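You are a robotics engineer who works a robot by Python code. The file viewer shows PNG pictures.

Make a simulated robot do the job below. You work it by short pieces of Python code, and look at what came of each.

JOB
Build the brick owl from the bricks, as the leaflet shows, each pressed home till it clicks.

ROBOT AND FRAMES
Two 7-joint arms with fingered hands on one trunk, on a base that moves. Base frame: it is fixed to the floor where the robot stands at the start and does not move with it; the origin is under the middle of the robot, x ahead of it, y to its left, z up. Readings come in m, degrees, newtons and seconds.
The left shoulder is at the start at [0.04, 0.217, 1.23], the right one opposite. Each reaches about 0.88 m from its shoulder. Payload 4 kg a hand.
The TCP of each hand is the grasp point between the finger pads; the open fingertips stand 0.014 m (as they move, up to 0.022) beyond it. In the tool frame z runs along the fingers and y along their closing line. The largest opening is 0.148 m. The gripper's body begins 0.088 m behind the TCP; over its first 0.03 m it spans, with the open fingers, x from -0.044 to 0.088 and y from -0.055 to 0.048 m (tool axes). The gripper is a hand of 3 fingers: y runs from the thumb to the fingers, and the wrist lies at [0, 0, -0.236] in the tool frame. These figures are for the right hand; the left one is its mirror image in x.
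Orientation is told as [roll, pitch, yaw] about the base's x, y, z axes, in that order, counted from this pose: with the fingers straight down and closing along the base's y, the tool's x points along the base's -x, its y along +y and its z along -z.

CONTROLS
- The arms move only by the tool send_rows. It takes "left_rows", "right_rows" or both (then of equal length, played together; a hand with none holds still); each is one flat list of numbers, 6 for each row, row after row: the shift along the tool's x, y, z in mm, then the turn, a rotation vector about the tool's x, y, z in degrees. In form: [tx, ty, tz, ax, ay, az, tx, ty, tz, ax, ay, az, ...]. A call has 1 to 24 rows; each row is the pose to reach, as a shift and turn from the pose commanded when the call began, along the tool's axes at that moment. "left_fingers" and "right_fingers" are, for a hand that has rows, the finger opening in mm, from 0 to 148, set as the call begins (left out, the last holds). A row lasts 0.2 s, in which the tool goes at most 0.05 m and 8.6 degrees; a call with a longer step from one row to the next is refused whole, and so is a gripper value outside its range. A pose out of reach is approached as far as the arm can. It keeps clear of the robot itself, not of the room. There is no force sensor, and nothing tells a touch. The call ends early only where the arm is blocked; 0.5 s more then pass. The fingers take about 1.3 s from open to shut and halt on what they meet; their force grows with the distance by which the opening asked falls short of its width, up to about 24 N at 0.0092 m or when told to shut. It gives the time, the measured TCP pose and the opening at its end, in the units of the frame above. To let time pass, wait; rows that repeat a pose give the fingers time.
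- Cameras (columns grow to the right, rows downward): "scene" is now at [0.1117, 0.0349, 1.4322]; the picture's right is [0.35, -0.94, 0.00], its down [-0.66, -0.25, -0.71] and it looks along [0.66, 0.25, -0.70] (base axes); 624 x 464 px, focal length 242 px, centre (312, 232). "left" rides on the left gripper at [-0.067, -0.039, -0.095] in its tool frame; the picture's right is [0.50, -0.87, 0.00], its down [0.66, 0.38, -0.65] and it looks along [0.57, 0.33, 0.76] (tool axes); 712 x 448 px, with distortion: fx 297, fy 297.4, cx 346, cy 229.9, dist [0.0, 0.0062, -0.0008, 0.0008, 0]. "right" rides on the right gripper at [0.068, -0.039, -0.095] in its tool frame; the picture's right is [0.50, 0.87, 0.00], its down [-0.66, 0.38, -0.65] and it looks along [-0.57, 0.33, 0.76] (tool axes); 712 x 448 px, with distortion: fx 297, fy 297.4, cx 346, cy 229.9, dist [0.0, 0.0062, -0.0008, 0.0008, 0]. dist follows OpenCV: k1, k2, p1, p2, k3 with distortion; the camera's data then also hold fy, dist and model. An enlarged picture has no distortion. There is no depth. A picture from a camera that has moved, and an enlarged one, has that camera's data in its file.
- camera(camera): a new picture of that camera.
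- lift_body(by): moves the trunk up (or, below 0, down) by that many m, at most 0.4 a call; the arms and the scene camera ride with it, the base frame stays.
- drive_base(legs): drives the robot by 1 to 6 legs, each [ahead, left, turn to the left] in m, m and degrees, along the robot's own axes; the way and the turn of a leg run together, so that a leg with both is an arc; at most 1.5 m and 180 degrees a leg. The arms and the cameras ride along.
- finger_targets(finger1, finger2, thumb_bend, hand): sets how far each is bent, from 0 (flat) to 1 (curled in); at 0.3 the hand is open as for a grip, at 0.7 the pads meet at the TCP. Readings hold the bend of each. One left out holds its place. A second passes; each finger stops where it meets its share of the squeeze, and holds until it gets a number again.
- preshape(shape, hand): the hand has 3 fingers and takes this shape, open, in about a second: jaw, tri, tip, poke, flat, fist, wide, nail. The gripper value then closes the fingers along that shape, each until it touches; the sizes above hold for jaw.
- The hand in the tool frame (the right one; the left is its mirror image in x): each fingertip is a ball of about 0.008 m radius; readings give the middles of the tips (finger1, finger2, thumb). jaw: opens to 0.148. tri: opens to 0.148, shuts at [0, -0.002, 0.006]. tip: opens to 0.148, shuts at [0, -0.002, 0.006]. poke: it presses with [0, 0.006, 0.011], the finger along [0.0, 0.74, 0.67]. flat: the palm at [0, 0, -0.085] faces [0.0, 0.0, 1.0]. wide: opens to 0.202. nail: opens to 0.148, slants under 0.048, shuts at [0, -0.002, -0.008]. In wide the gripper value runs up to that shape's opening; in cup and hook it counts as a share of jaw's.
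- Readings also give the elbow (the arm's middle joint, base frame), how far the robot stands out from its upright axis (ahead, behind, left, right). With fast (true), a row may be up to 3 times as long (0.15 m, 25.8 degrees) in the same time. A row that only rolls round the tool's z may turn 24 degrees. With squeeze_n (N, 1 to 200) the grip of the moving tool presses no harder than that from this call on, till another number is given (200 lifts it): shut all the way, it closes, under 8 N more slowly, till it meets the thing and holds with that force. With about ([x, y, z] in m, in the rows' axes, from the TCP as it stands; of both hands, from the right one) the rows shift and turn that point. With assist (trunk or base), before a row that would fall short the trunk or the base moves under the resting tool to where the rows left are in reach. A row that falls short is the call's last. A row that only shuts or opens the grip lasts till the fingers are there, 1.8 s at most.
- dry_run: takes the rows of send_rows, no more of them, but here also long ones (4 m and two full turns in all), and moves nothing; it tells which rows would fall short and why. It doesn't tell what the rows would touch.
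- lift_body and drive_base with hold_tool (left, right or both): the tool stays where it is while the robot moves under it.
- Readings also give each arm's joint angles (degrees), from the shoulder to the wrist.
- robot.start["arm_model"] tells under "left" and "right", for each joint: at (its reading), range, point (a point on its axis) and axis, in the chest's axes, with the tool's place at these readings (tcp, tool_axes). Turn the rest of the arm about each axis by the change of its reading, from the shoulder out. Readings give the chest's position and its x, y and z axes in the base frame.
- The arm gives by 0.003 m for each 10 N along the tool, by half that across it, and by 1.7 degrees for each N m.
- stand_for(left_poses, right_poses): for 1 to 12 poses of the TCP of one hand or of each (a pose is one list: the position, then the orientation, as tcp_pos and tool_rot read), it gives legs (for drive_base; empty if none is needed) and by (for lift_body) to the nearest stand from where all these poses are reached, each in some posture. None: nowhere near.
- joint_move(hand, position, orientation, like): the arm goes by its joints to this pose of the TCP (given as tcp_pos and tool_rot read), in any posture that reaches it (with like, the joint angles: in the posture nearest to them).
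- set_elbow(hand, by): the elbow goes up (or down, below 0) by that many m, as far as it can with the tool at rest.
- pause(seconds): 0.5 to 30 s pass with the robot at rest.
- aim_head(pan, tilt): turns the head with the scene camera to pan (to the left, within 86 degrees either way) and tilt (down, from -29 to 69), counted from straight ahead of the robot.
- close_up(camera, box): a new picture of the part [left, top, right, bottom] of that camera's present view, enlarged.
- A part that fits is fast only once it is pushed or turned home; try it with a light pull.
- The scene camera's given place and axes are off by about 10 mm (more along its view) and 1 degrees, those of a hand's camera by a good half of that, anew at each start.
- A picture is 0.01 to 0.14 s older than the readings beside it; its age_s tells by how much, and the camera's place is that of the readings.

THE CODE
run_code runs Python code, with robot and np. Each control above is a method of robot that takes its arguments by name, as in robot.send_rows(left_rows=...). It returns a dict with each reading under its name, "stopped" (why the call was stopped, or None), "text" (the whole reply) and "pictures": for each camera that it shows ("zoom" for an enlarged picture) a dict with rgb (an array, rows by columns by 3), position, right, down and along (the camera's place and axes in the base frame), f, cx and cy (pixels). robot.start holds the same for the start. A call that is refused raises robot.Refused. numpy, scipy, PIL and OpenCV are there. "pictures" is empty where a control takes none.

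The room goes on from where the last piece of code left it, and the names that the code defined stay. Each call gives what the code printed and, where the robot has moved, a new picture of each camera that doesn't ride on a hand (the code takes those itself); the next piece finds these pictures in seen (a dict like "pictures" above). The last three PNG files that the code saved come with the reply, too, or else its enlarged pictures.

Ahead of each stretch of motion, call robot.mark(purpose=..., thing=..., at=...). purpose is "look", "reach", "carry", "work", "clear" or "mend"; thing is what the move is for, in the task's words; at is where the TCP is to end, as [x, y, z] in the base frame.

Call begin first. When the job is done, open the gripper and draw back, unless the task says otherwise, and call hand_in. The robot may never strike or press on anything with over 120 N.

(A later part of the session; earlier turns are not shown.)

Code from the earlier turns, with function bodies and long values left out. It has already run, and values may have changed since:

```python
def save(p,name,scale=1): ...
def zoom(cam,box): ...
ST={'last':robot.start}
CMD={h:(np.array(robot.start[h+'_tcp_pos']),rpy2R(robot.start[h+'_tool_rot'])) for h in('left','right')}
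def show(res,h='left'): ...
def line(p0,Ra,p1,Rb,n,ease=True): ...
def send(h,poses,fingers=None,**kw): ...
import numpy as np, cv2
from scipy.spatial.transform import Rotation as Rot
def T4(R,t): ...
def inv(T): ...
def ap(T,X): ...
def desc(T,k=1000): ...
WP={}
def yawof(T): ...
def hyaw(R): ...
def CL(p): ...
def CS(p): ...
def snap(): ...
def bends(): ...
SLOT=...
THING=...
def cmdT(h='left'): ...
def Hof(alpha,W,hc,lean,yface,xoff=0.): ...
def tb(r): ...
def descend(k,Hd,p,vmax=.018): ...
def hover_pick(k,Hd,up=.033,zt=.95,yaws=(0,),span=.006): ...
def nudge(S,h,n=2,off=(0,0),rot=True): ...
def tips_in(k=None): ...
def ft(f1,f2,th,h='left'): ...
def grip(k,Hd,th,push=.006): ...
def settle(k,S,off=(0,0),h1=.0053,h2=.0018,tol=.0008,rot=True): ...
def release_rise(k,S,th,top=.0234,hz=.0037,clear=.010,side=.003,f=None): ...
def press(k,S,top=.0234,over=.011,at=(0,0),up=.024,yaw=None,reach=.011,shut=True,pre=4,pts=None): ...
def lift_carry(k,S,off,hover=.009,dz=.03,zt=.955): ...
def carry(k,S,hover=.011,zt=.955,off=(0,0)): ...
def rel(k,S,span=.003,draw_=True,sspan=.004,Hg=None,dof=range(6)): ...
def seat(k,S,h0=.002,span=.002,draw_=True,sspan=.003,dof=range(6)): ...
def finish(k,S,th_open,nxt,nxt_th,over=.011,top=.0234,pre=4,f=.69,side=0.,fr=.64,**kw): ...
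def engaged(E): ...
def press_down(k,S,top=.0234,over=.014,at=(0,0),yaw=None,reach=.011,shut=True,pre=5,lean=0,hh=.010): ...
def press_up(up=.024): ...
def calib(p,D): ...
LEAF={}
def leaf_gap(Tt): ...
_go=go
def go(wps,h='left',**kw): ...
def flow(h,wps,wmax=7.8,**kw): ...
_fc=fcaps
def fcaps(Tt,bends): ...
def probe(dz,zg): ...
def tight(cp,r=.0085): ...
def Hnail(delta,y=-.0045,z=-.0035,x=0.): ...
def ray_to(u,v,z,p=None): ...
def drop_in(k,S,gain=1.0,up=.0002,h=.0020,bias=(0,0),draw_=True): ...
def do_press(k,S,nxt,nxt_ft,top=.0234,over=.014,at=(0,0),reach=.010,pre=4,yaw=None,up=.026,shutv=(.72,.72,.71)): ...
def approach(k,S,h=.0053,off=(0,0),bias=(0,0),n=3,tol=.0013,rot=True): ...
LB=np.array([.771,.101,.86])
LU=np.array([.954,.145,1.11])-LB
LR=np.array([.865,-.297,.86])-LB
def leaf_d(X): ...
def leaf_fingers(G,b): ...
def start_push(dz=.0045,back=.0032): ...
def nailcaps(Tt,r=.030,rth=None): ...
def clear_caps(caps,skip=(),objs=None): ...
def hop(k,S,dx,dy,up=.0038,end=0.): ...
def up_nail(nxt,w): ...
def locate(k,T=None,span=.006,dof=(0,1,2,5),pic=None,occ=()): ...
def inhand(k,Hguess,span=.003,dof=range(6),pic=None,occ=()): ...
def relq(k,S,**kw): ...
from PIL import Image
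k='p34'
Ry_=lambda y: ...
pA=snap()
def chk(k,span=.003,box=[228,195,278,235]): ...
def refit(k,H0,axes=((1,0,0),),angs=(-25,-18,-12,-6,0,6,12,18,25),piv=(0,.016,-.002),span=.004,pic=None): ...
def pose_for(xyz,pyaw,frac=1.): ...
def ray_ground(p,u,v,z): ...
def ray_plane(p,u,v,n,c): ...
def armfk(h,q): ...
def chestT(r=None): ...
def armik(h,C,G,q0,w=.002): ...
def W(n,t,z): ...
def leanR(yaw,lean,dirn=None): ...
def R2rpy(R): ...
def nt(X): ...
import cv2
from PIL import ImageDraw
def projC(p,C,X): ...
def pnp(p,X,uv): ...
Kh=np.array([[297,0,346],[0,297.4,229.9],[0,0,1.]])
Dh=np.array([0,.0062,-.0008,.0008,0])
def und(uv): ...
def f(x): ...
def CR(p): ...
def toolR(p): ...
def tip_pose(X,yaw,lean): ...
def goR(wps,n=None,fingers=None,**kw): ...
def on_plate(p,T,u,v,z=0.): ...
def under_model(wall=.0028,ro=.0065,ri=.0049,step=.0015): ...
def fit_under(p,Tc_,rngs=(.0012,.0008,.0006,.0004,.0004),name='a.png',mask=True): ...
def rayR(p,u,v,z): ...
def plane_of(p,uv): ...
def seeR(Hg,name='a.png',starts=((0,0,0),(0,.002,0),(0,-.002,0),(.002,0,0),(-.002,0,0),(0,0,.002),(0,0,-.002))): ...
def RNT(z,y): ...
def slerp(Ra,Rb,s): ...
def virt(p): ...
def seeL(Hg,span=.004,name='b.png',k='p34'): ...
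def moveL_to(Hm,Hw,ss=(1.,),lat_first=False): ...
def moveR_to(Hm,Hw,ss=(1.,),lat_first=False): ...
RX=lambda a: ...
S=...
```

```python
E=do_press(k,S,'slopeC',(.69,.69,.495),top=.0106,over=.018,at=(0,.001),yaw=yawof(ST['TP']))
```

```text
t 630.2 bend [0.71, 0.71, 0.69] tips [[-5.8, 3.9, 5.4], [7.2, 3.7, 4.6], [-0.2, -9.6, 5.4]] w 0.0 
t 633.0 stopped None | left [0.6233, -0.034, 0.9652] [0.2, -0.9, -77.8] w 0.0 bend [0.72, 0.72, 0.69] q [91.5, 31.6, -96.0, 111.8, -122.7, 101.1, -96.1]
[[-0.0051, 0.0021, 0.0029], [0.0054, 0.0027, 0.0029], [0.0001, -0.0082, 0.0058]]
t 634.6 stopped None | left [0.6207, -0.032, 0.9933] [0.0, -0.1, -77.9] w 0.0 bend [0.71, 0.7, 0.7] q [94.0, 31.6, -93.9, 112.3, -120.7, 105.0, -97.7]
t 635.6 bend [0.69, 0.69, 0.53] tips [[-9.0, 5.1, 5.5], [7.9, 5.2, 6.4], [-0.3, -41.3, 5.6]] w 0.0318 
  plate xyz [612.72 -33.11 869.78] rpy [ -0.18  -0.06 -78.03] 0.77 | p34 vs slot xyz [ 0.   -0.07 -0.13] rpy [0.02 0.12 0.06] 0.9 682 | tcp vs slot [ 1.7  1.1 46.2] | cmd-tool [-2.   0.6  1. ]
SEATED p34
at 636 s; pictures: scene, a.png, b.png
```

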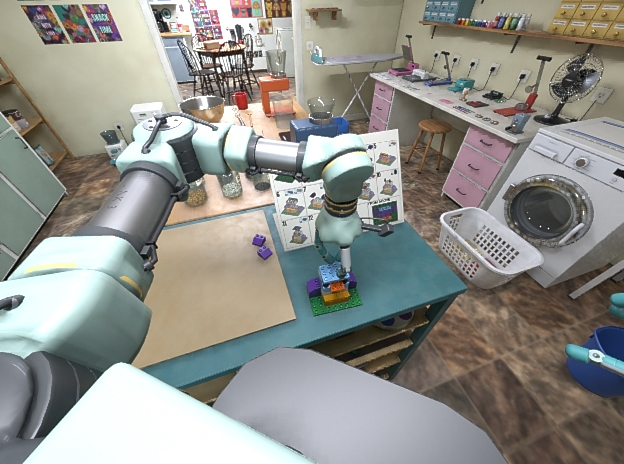

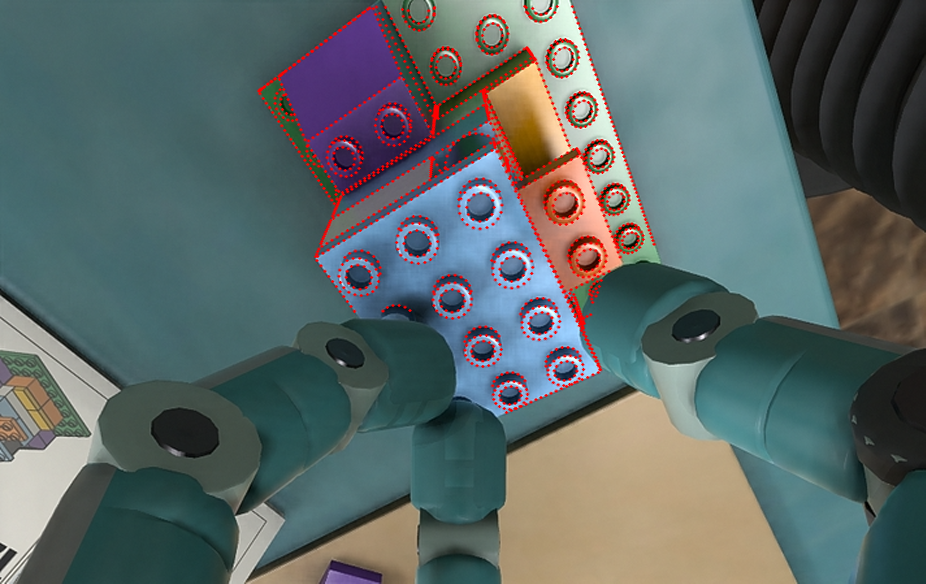

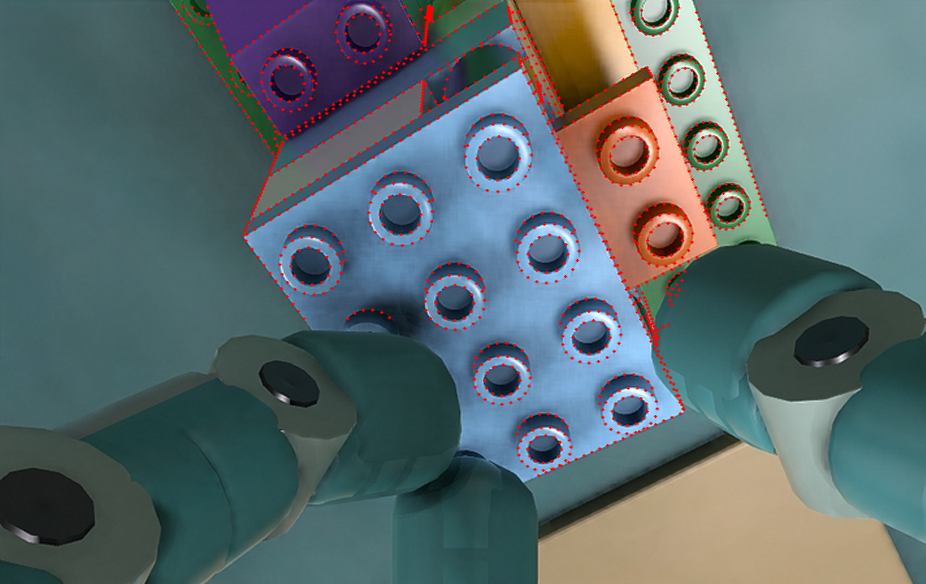

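```python
print({a_:np.round(b_,3) for a_,b_ in LEAF.items()},LB,LU,LR)
def over(p,name):
    I=Image.fromarray(p['rgb']).resize((1424,896),Image.LANCZOS);dr=ImageDraw.Draw(I)
    X=np.array([LEAF['BL']*(1-s)+LEAF['TL']*s for s in np.linspace(0,.6,40)]+[LEAF['BL']*(1-s)+LEAF['BR']*s for s in np.linspace(0,.3,20)])
    Xc=ap(inv(CL(p)),X);ok=Xc[:,2]>.02;uv=cv2.projectPoints(Xc[ok],np.zeros(3),np.zeros(3),Kh,Dh)[0].reshape(-1,2)
    for u,v in uv:
        if abs(u)<2000 and abs(v)<2000: dr.ellipse([u*2-2,v*2-2,u*2+2,v*2+2],fill=(255,0,0))
    I.save(name)
over(pA,'a.png');over(snap(),'b.png')
def hand_gap(G,b):
    caps=list(_fc(G,b))
    P=lambda *v: ap(G,np.array(v))
    body=[(P(0,0,-.105),P(0,0,-.12),.052),(P(0,0,-.13),P(0,0,-.20),.042),(P(0,0,-.225),P(0,0,-.24),.06)]
    cam=[(P(-.074,-.043,-.103),P(-.078,-.045,-.112),.022),(P(-.03,-.017,-.12),P(-.074,-.043,-.112),.014),(P(-.078,-.045,-.115),P(-.035,-.02,-.15),.01)]
    f=lambda cs: round(1e3*min((leaf_d(a+(c-a)*np.linspace(0,1,8)[:,None])-r).min() for a,c,r in cs))
    return dict(fing=f(caps),body=f(body),cam=f(cam))
bo=(.69,.69,.495)
for q in('slopeC','slopeB'):
    for al in(90,-90):
        G=WP[q]@inv(Hof(al,.0315,.009,2,-.003,0));print(q,al,round(hyaw(G[:3,:3])),hand_gap(G,bo),clear_caps(_fc(G,bo),skip=(q,)))
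```

```text
{'TL': array([0.954, 0.145, 1.11 ]), 'TR': array([ 1.007, -0.254,  1.136]), 'BL': array([0.771, 0.101, 0.862]), 'BR': array([ 0.864, -0.297,  0.883])} [0.771 0.101 0.86 ] [0.183 0.044 0.25 ] [ 0.094 -0.398  0.   ]
slopeC 90 -133 {'fing': 26, 'body': 42, 'cam': 111} {'slopeB': 3.5}
slopeC -90 47 {'fing': 26, 'body': 67, 'cam': 62} {}
slopeB 90 157 {'fing': 4, 'body': 27, 'cam': 102} {'slopeC': -9.6, 'leaf': 4.2}
slopeB -90 -23 {'fing': 33, 'body': 41, 'cam': -13} {'slopeC': 5.7}
at 636 s; pictures: a.png, b.png
```

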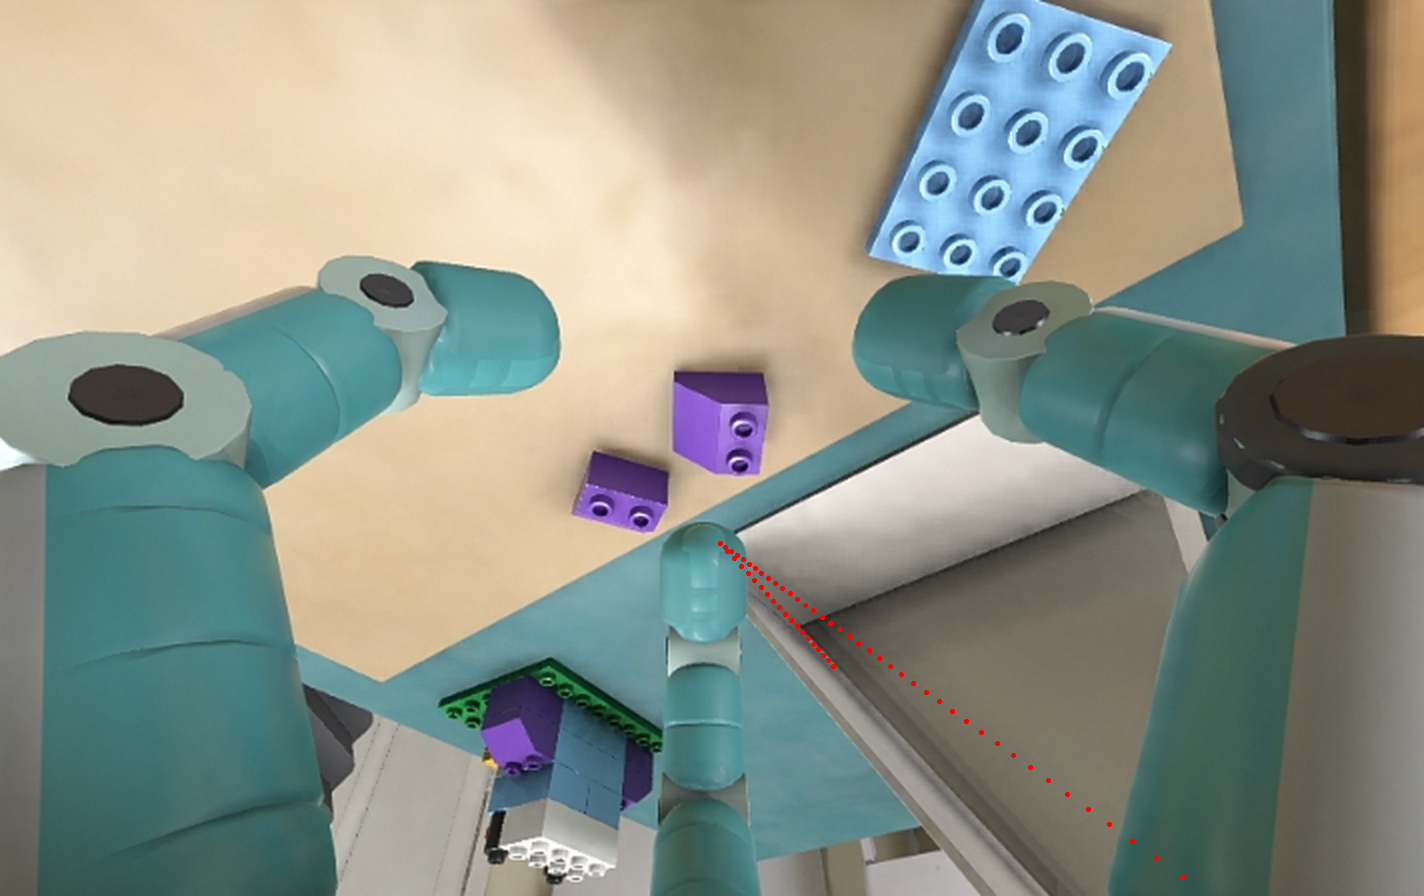

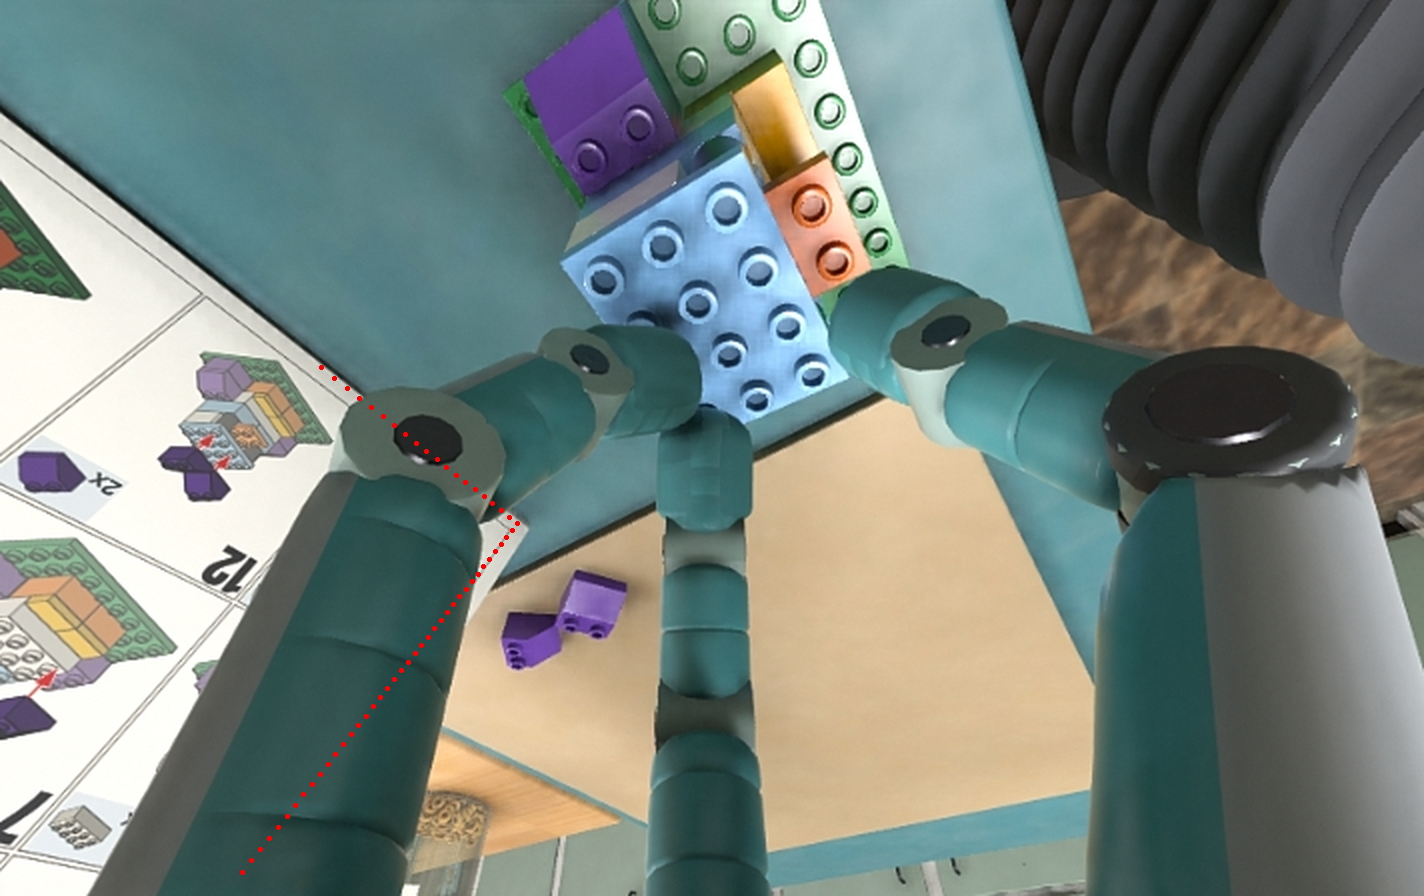

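```python
zs=zoom('scene',[240,140,330,260]);save(zs,'a.png',2);print(zs['rgb'].shape)
zl=zoom('left',[200,220,330,350]);save(zl,'b.png',2)
Image.fromarray(pA['rgb'][250:448,330:600]).resize((1350,990),Image.LANCZOS).save('c.png')
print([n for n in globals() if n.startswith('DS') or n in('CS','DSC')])
```

```text
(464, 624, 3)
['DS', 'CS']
at 636 s; pictures: a.png, b.png, c.png
```

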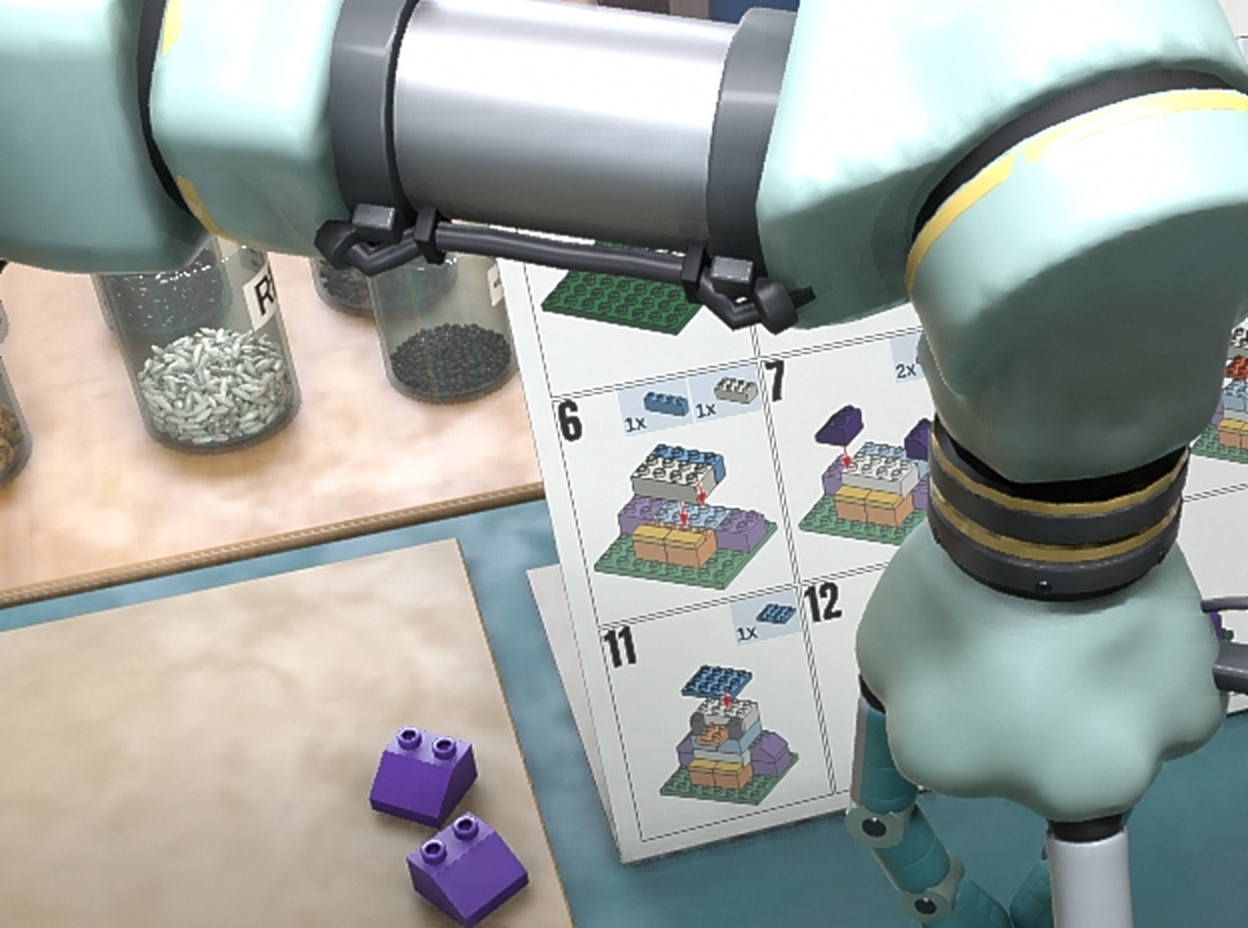

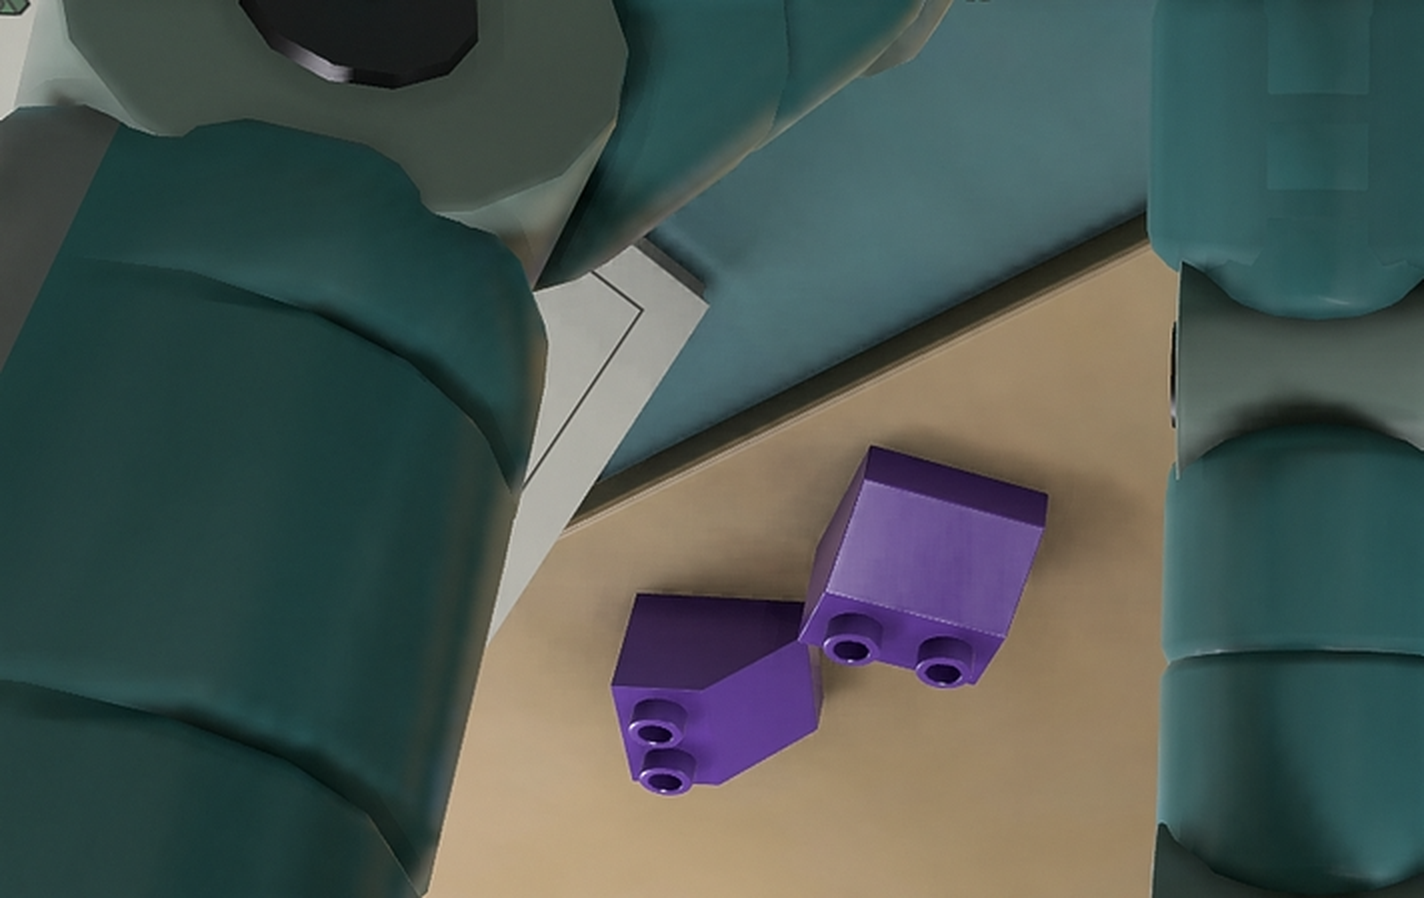

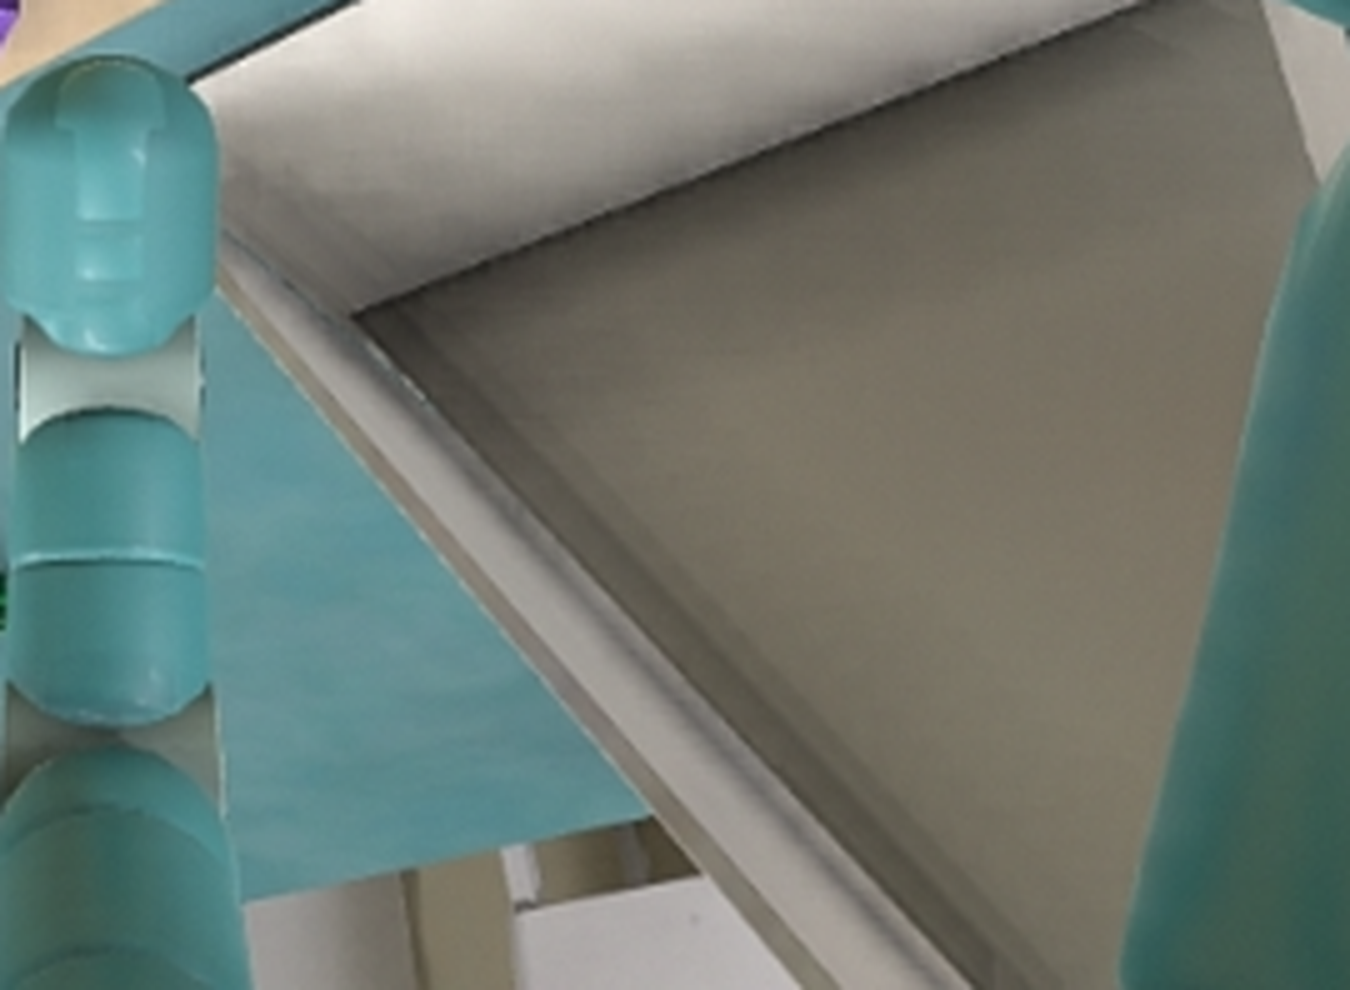

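```python
def pl_from(C_,ds):
    d=[C_[:3,:3]@np.r_[x_,1.] for x_ in ds];n_=np.cross(*d);n_/=np.linalg.norm(n_);return n_,n_@C_[:3,3]
nz=lambda p,uv: [((u/2-p['cx'])/p['f'],(v/2-p['cy'])/p['f']) for u,v in uv]
P1=pl_from(CL(pA),und([(374.4*2,309.4*2),(490.6*2,447.6*2)]));P2=pl_from(CL(zl),nz(zl,[(708,305),(490,640)]));P3=pl_from(CS(zs),nz(zs,[(622,863),(499,262)]))
for a_,b_ in((P1,P2),(P1,P3)):
    print([np.round(np.linalg.solve(np.stack([a_[0],b_[0],[0,0,1]]),[a_[1],b_[1],z_]),4).tolist() for z_ in(.868,.93,1.0,1.1)])
e0,e1=[np.linalg.solve(np.stack([P1[0],P3[0],[0,0,1]]),[P1[1],P3[1],z_]) for z_ in(.863,1.14)]
C_=CL(zl);d=C_[:3,:3]@np.r_[nz(zl,[(708,305)])[0],1];print('BL',C_[:3,3]+d*(.868-C_[2,3])/d[2])
```

```text
[[0.7606, 0.0987, 0.868], [0.795, 0.109, 0.93], [0.8339, 0.1206, 1.0], [0.8894, 0.1372, 1.1]]
[[0.7606, 0.0993, 0.868], [0.795, 0.1092, 0.93], [0.8339, 0.1204, 1.0], [0.8895, 0.1365, 1.1]]
BL [0.7626 0.1003 0.868 ]
at 636 s; pictures: none, as the robot has not moved
```

```python
LB=e0.copy();LU=(e1-e0)*1.05;hdir=LU[:2]/np.linalg.norm(LU[:2]);LR=np.array([hdir[1],-hdir[0],0])*.41
LEAF.update(BL=LB,TL=LB+LU,BR=LB+LR,TR=LB+LU+LR)
for q in('slopeC','slopeB'):
    for al in(90,-90):
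        for ly in(0,10,15,20,25):
            H0_=Hof(al,.0315,.009,2,-.003,0);piv=np.array([0,0,.009])
            Gp=T4(np.eye(3),piv)@T4(Rot.from_euler('y',ly,degrees=True).as_matrix(),[0,0,0])@T4(np.eye(3),-piv)@inv(H0_);G=WP[q]@Gp
            low=min(min(a[2],c[2])-r for a,c,r in _fc(G,bo)[1::3])-.8712
            print(q,al,ly,round(hyaw(G[:3,:3])),hand_gap(G,bo),clear_caps(_fc(G,bo),skip=(q,)),'tips',np.round(ap(Gp,np.array([[-.0083,.005,.006],[.0083,.005,.006]]))*1e3,1).tolist(),'link low',round(low*1e3,1))
```

```text
slopeC 90 0 -133 {'fing': 14, 'body': 19, 'cam': 87} {'slopeB': 3.5, 'leaf': 13.6} tips [[8.3, 23.7, 9.3], [-8.3, 23.7, 9.3]] link low 13.4
slopeC 90 10 -133 {'fing': 12, 'body': 23, 'cam': 93} {'slopeB': 8.2, 'leaf': 12.3} tips [[8.2, 23.7, 7.8], [-8.1, 23.7, 10.7]] link low 9.0
slopeC 90 15 -133 {'fing': 12, 'body': 26, 'cam': 96} {'slopeB': 10.4, 'leaf': 11.6} tips [[8.1, 23.7, 7.1], [-7.9, 23.7, 11.4]] link low 6.6
slopeC 90 20 -133 {'fing': 11, 'body': 29, 'cam': 99} {'leaf': 10.9, 'slopeB': 12.1} tips [[7.9, 23.7, 6.4], [-7.7, 23.7, 12.1]] link low 4.1
slopeC 90 25 -133 {'fing': 10, 'body': 32, 'cam': 102} {'leaf': 10.1, 'slopeB': 13.5} tips [[7.6, 23.7, 5.7], [-7.4, 23.7, 12.8]] link low 1.6
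slopeC -90 0 47 {'fing': 14, 'body': 47, 'cam': 55} {'leaf': 14.3} tips [[-8.3, -23.7, 9.3], [8.3, -23.7, 9.3]] link low 13.4
slopeC -90 10 48 {'fing': 13, 'body': 49, 'cam': 44} {'leaf': 12.9} tips [[-8.1, -23.7, 10.7], [8.2, -23.7, 7.8]] link low 9.0
slopeC -90 15 48 {'fing': 13, 'body': 51, 'cam': 41} {'leaf': 12.8} tips [[-7.9, -23.7, 11.4], [8.1, -23.7, 7.1]] link low 6.6
slopeC -90 20 48 {'fing': 13, 'body': 53, 'cam': 40} {'leaf': 12.9} tips [[-7.7, -23.7, 12.1], [7.9, -23.7, 6.4]] link low 4.1
slopeC -90 25 48 {'fing': 13, 'body': 55, 'cam': 40} {'leaf': 13.0} tips [[-7.4, -23.7, 12.8], [7.6, -23.7, 5.7]] link low 1.6
slopeB 90 0 157 {'fing': 10, 'body': 10, 'cam': 84} {'slopeC': -9.6, 'leaf': 10.1} tips [[8.3, 23.7, 9.3], [-8.3, 23.7, 9.3]] link low 13.2
slopeB 90 10 157 {'fing': 12, 'body': 25, 'cam': 101} {'slopeC': -12.3, 'leaf': 12.1} tips [[8.2, 23.7, 7.8], [-8.1, 23.7, 10.7]] link low 8.7
slopeB 90 15 157 {'fing': 13, 'body': 33, 'cam': 108} {'slopeC': -12.5, 'leaf': 12.5} tips [[8.1, 23.7, 7.1], [-7.9, 23.7, 11.4]] link low 6.3
slopeB 90 20 157 {'fing': 13, 'body': 40, 'cam': 115} {'slopeC': -12.5, 'leaf': 13.5} tips [[7.9, 23.7, 6.4], [-7.7, 23.7, 12.1]] link low 3.9
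slopeB 90 25 157 {'fing': 16, 'body': 47, 'cam': 122} {'slopeC': -12.5, 'leaf': 15.5} tips [[7.6, 23.7, 5.7], [-7.4, 23.7, 12.8]] link low 1.3
slopeB -90 0 -23 {'fing': 25, 'body': 30, 'cam': 2} {'slopeC': 5.7} tips [[-8.3, -23.7, 9.3], [8.3, -23.7, 9.3]] link low 13.2
slopeB -90 10 -22 {'fing': 31, 'body': 43, 'cam': -10} {'slopeC': 3.5} tips [[-8.1, -23.7, 10.7], [8.2, -23.7, 7.8]] link low 8.7
slopeB -90 15 -22 {'fing': 34, 'body': 50, 'cam': -2} {'slopeC': 2.3} tips [[-7.9, -23.7, 11.4], [8.1, -23.7, 7.1]] link low 6.3
slopeB -90 20 -22 {'fing': 37, 'body': 57, 'cam': 8} {'slopeC': 1.0} tips [[-7.7, -23.7, 12.1], [7.9, -23.7, 6.4]] link low 3.9
slopeB -90 25 -22 {'fing': 38, 'body': 63, 'cam': 18} {'slopeC': -0.4} tips [[-7.4, -23.7, 12.8], [7.6, -23.7, 5.7]] link low 1.3
at 636 s; pictures: none, as the robot has not moved
```

```python
def leaf_gap(Tt): return min(hand_gap(Tt,bends()).values())/1e3
def go(wps,h='left',**kw):
    ps=flow(h,wps,**{a:b for a,b in kw.items() if a in('vmax','wmax','rad')});g=min(leaf_gap(T4(R,p)) for p,R in ps)
    if g<.04: print('leaflet gap',round(g,3))
    if g<.008: raise RuntimeError('too near the leaflet')
    return _go(wps,h,**kw)
k='slopeC';Hd=Hof(-90,.0315,.009,2,-.003,0);print(THING[k],THING['slopeB'])
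p=hover_pick(k,Hd,up=.033,zt=.95)
```

```text
purple slope brick purple slope brick
hand yaw 47.4 {'slopeC': np.float64(-1.4)}
leaflet gap 0.025
t 640.2 stopped None | left [0.7335, 0.1733, 0.9183] [2.1, 0.2, 47.4] w 0.0377 bend [0.69, 0.69, 0.49] q [74.9, 58.2, -81.2, 102.1, -132.7, 108.6, -11.3]
elbow [0.5986, 0.4121, 1.1718]
slopeC xyz [748.78 158.58 871.96] rpy [   0.      0.   -132.42] 0.83 0.062 276 moved [ 1.3 -1.2  1.1] cmd-tool [-0.3  0.   1.2]
at 640 s; pictures: scene, a.png
```

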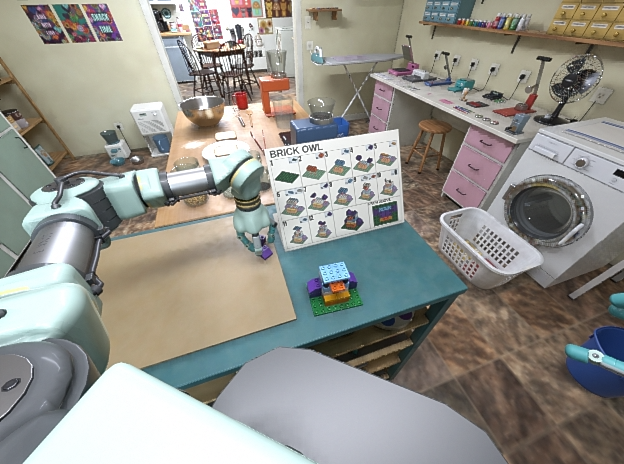

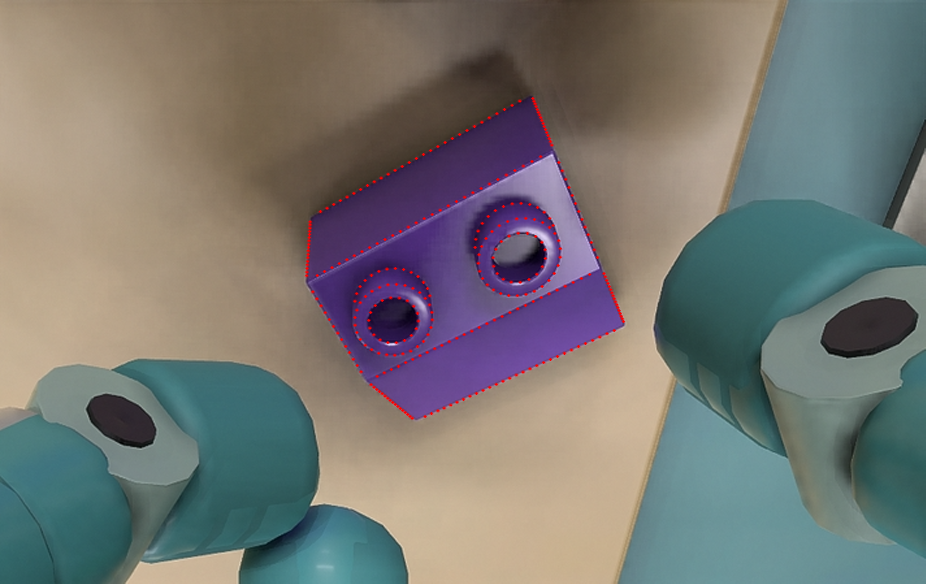

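```python
res=descend(k,Hd,p);H=grip(k,Hd,.592,push=.003)
```

```text
clear {'slopeC': np.float64(1.3)}
leaflet gap 0.013
t 641.6 stopped None | left [0.7346, 0.1741, 0.887] [2.0, 0.0, 47.8] w 0.0377 bend [0.69, 0.69, 0.49] q [71.1, 57.3, -81.2, 100.2, -133.4, 104.5, -9.7]
t 642.6 bend [0.67, 0.67, 0.59] tips [[-8.4, 10.4, 6.9], [9.2, 10.2, 5.9], [0.3, -32.0, 8.1]] w 0.0274 
slopeC in tool [  1.35 -10.97  14.39] lean x,y [-0.38  1.98] yaw -179.38 0.92 0.062 206
tips in piece [[-9.9, -21.0, 8.3], [7.7, -20.9, 9.2], [-0.8, 21.2, 5.6]]
at 643 s; pictures: scene, b.png
```

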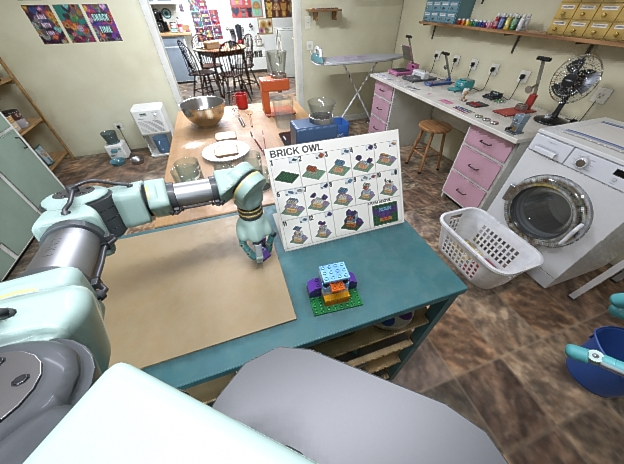

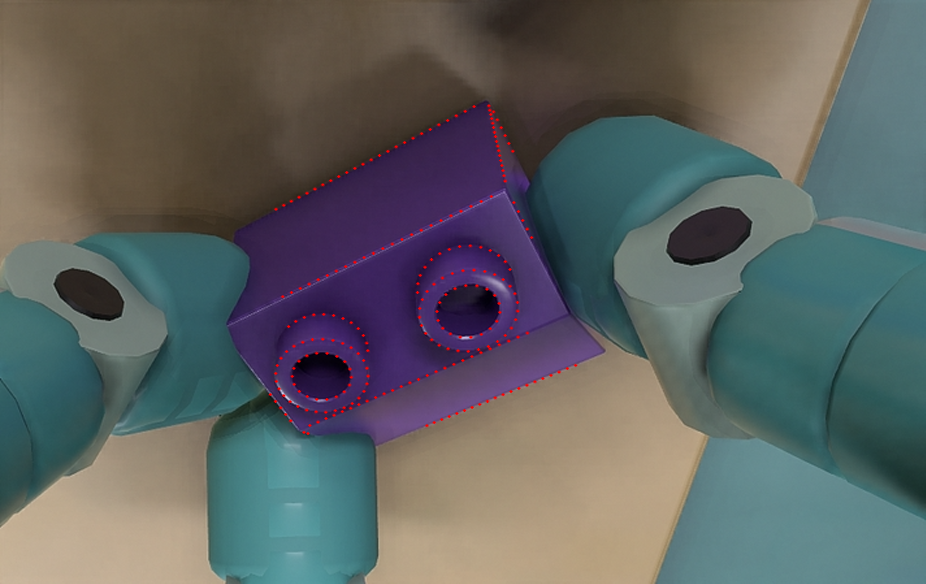

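```python
ft(None,None,.505);snap();H,inf,p=inhand(k,T4(np.eye(3),[0,-.004,0])@ST['H'],span=.004)
Hd2=Hof(-90,.0315,.0092,-2.5,-.003,0)
G=cmdT()@H@inv(Hd2);p0,Rc=CMD['left'];print(np.round((G[:3,3]-p0)*1e3,1),hand_gap(G,bo))
res=send('left',line(p0,Rc,G[:3,3],G[:3,:3],2));show(res)
H=grip(k,Hd2,.592,push=.007)
```

```text
t 644.4 bend [0.69, 0.69, 0.5] tips [[-7.9, 3.6, 5.9], [8.6, 3.4, 5.2], [0.1, -46.0, 6.7]] w 0.0355 
slopeC in tool [ -0.52 -17.16  13.63] lean x,y [0.63 2.64] yaw 178.37 0.49 0.081 272
[-1.2  2.4  0.6] {'fing': 21, 'body': 57, 'cam': 61}
t 645.4 stopped None | left [0.7347, 0.175, 0.8865] [-3.1, -0.6, 46.0] w 0.0355 bend [0.69, 0.69, 0.5] q [68.6, 60.3, -79.0, 104.8, -134.4, 99.1, -7.5]
t 646.5 bend [0.67, 0.67, 0.59] tips [[-9.5, 9.8, 6.9], [7.9, 10.1, 6.7], [-0.1, -32.0, 7.3]] w 0.0273 
slopeC in tool [ -0.59 -10.54  16.14] lean x,y [-0.78 -1.61] yaw 179.57 0.89 0.054 205
tips in piece [[-8.6, -20.7, 8.8], [8.8, -20.8, 8.7], [0.4, 21.2, 9.4]]
at 647 s; pictures: scene, b.png
```

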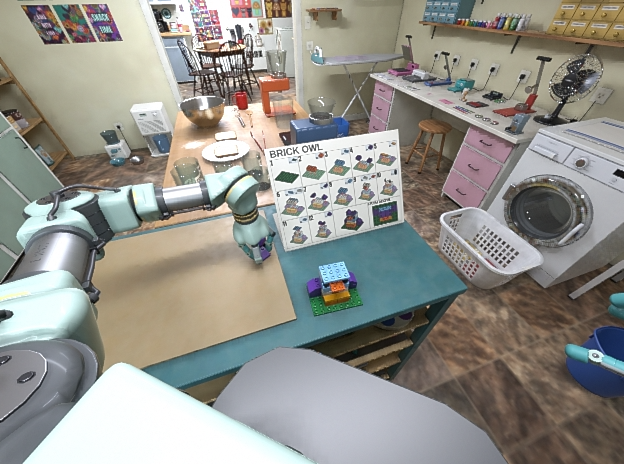

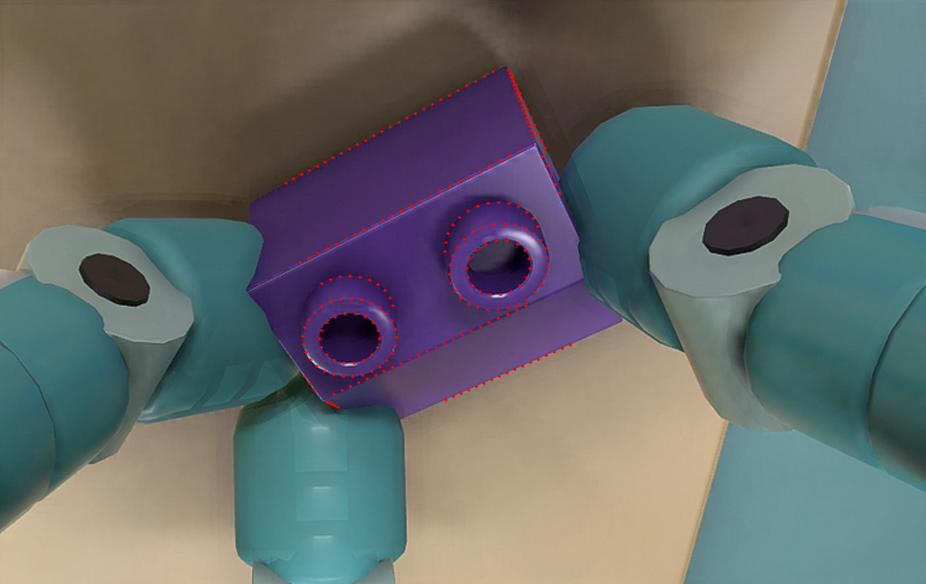

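```python
S=SLOT['earL'];print(desc(S),hyaw((ST['TP']@S@inv(ST['H']))[:3,:3]))
E=lift_carry(k,S,(0,0),hover=.009,dz=.025,zt=.995)
```

```text
xyz [-16.    0.   83.2] rpy [0. 0. 0.] 102.40708496113263
cmd z 913.9 t 647.5 stopped None | left [0.7347, 0.1746, 0.9119] [-3.3, -0.4, 45.9] w 0.0271 bend [0.67, 0.67, 0.59] q [71.6, 60.9, -78.8, 106.0, -133.6, 102.4, -8.7]
[[-0.0078, 0.0099, 0.0066], [0.0079, 0.0101, 0.0067], [-0.0001, -0.032, 0.0073]]
slopeC in tool [ -0.53 -10.4   16.11] lean x,y [-1.1  -2.21] yaw 179.26 0.89 0.075 205
tips in piece [[-6.8, -20.7, 8.9], [8.9, -20.7, 8.4], [0.3, 21.3, 9.6]]
leaflet gap 0.037
t 650.5 stopped None | left [0.599, -0.0201, 0.9768] [-1.8, -1.2, 103.0] w 0.0271 bend [0.67, 0.67, 0.59] q [77.6, 30.3, -76.0, 118.2, -144.4, 130.5, 74.1]
elbow [0.6483, 0.2427, 1.1595]
slopeC in tool [ -0.48 -10.64  15.99] lean x,y [-1.25 -1.76] yaw 179.4 0.94 0.069 206
  plate xyz [612.35 -31.35 869.39] rpy [  0.36   0.04 -77.82] 0.81 | piece vs slot xyz [2.19 0.72 7.23] rpy [-0.22 -0.07  0.07] | cmd-tool [-0.5  0.5  1.4]
tips in piece [[-6.9, -20.9, 8.9], [8.8, -20.9, 8.5], [0.3, 21.1, 9.3]]
at 650 s; pictures: scene, a.png, b.png
```

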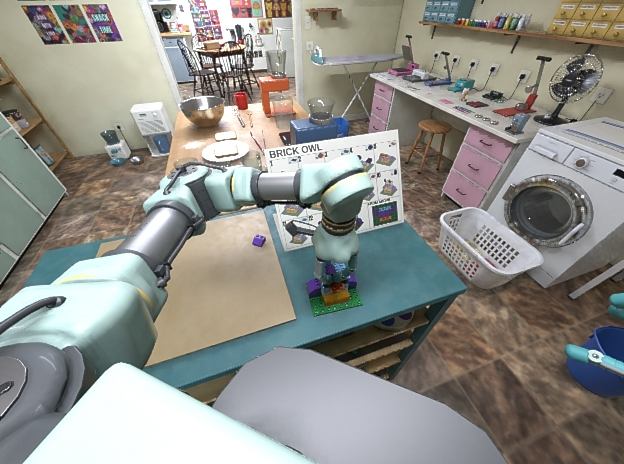

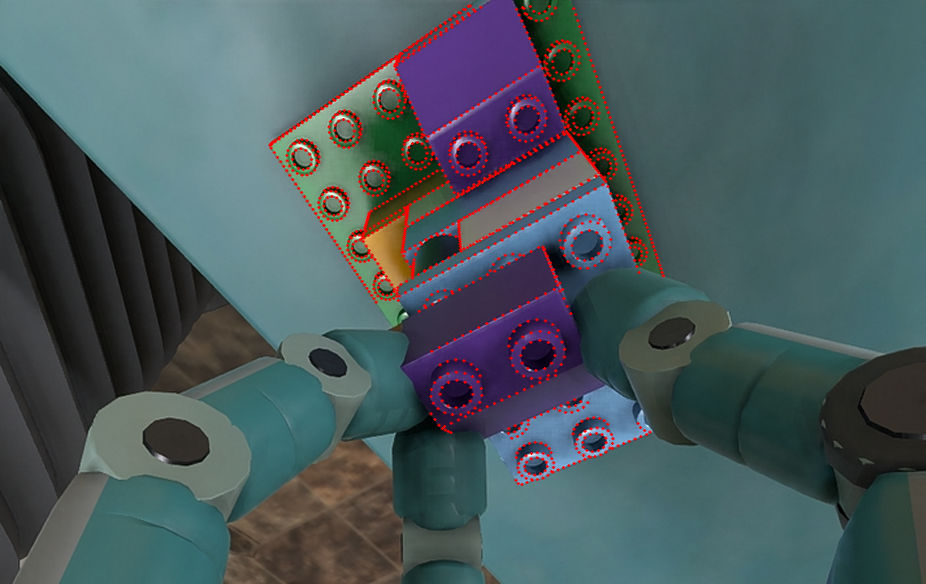

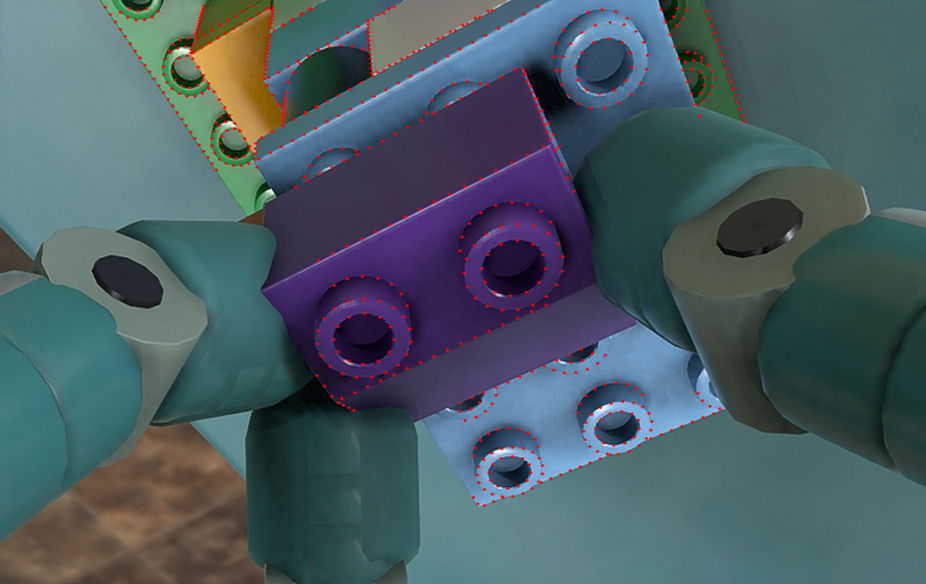

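```python
E=approach(k,S,h=.0056,tol=.0013,n=2)
```

```text
t 651.3 stopped None | left [0.5993, -0.018, 0.9745] [-2.4, -1.2, 103.0] w 0.0271 bend [0.67, 0.67, 0.59] q [77.4, 30.5, -76.3, 118.9, -145.0, 130.4, 74.5]
slopeC in tool [ -0.5  -10.67  16.01] lean x,y [-1.2  -1.74] yaw 179.43 0.94 0.07 206
  plate xyz [613.98 -31.37 868.21] rpy [  0.32   0.14 -77.79] 0.84 | piece vs slot xyz [0.8  0.84 5.06] rpy [ 0.29 -0.09  0.15] | cmd-tool [-3.2  1.3  3.2]
t 652.2 stopped None | left [0.5966, -0.0209, 0.9717] [-2.4, -1.0, 102.9] w 0.027 bend [0.67, 0.67, 0.59] q [77.1, 30.5, -76.4, 119.2, -145.2, 130.3, 74.8]
slopeC in tool [ -0.49 -10.65  16.01] lean x,y [-1.2  -1.74] yaw 179.4 0.95 0.07 206
  plate xyz [612.28 -31.73 869.92] rpy [  0.32   0.03 -77.66] 0.83 | piece vs slot xyz [0.28 0.11 3.41] rpy [ 0.33 -0.12 -0.04] | cmd-tool [-1.6  1.7  0.1]
engaged True
tips in piece [[-6.9, -20.9, 8.9], [8.8, -20.9, 8.5], [0.3, 21.1, 9.3]]
at 652 s; pictures: scene, a.png, b.png
```

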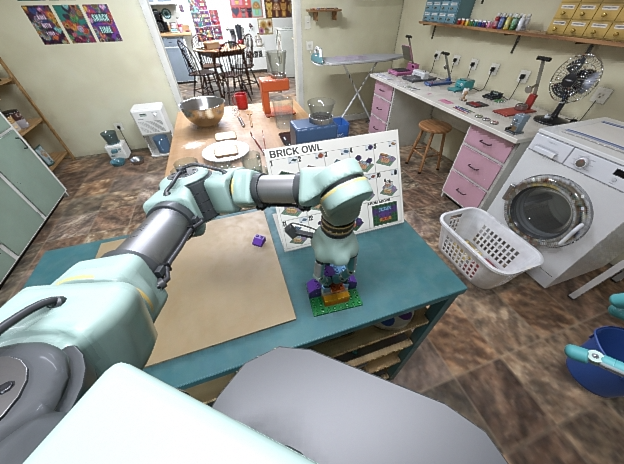

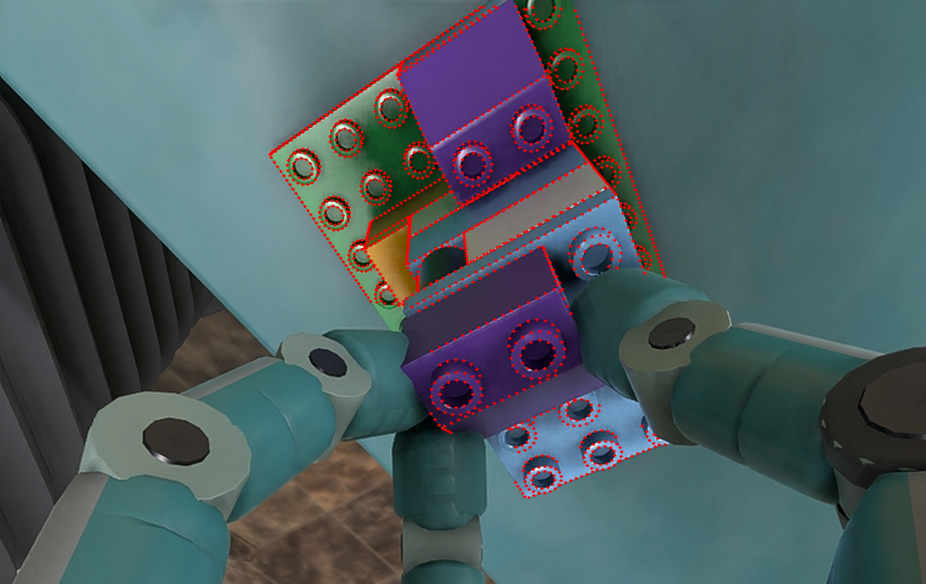

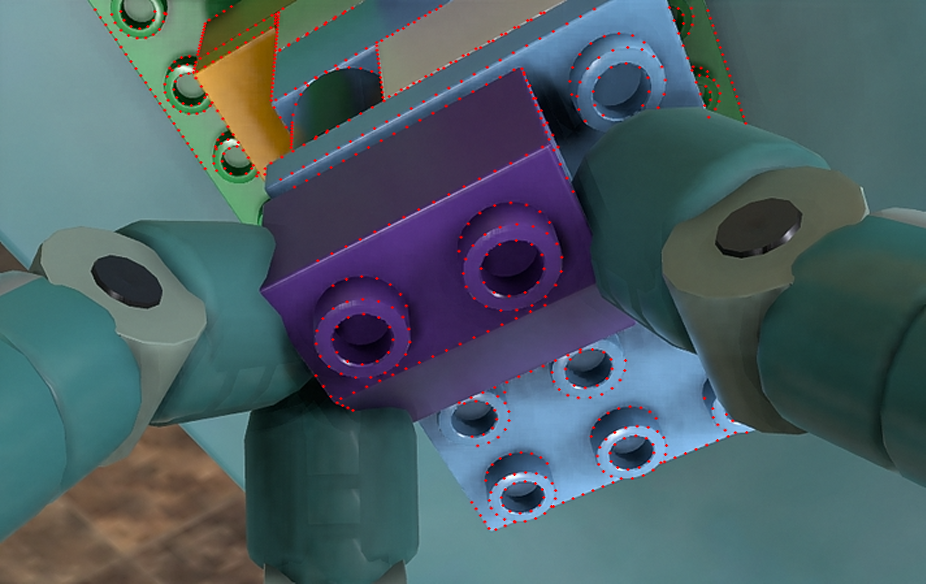

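```python
start_push(.005,.004)
release_rise(k,S,.51,side=0.,f=.605,clear=.008)
E=seat(k,S,.003)
```

```text
t 653.6 stopped None | left [0.5973, -0.0191, 0.9724] [-2.4, -1.0, 102.9] w 0.0274 bend [0.68, 0.68, 0.57] q [77.0, 30.7, -76.5, 119.1, -145.2, 130.0, 74.7]
t 654.7 bend [0.6, 0.6, 0.51] tips [[-22.6, 13.3, 7.2], [23.0, 13.3, 6.0], [0.3, -44.4, 5.5]] w 0.0465 
t 656.4 stopped None | left [0.5989, -0.0171, 0.9963] [-2.3, -1.2, 103.0] w 0.0457 bend [0.6, 0.6, 0.51] q [80.2, 30.6, -75.3, 119.3, -142.7, 132.1, 74.2]
  plate xyz [616.47 -29.53 869.52] rpy [  0.31   0.03 -78.11] 0.83 | slopeC vs slot xyz [0.13 0.01 2.63] rpy [ 0.26 -0.45 -0.34] 0.87 276 | tcp vs slot [  0.6 -15.4  43.6] | cmd-tool [-1.4 -0.3  2.3]
at 656 s; pictures: scene, a.png, b.png
```

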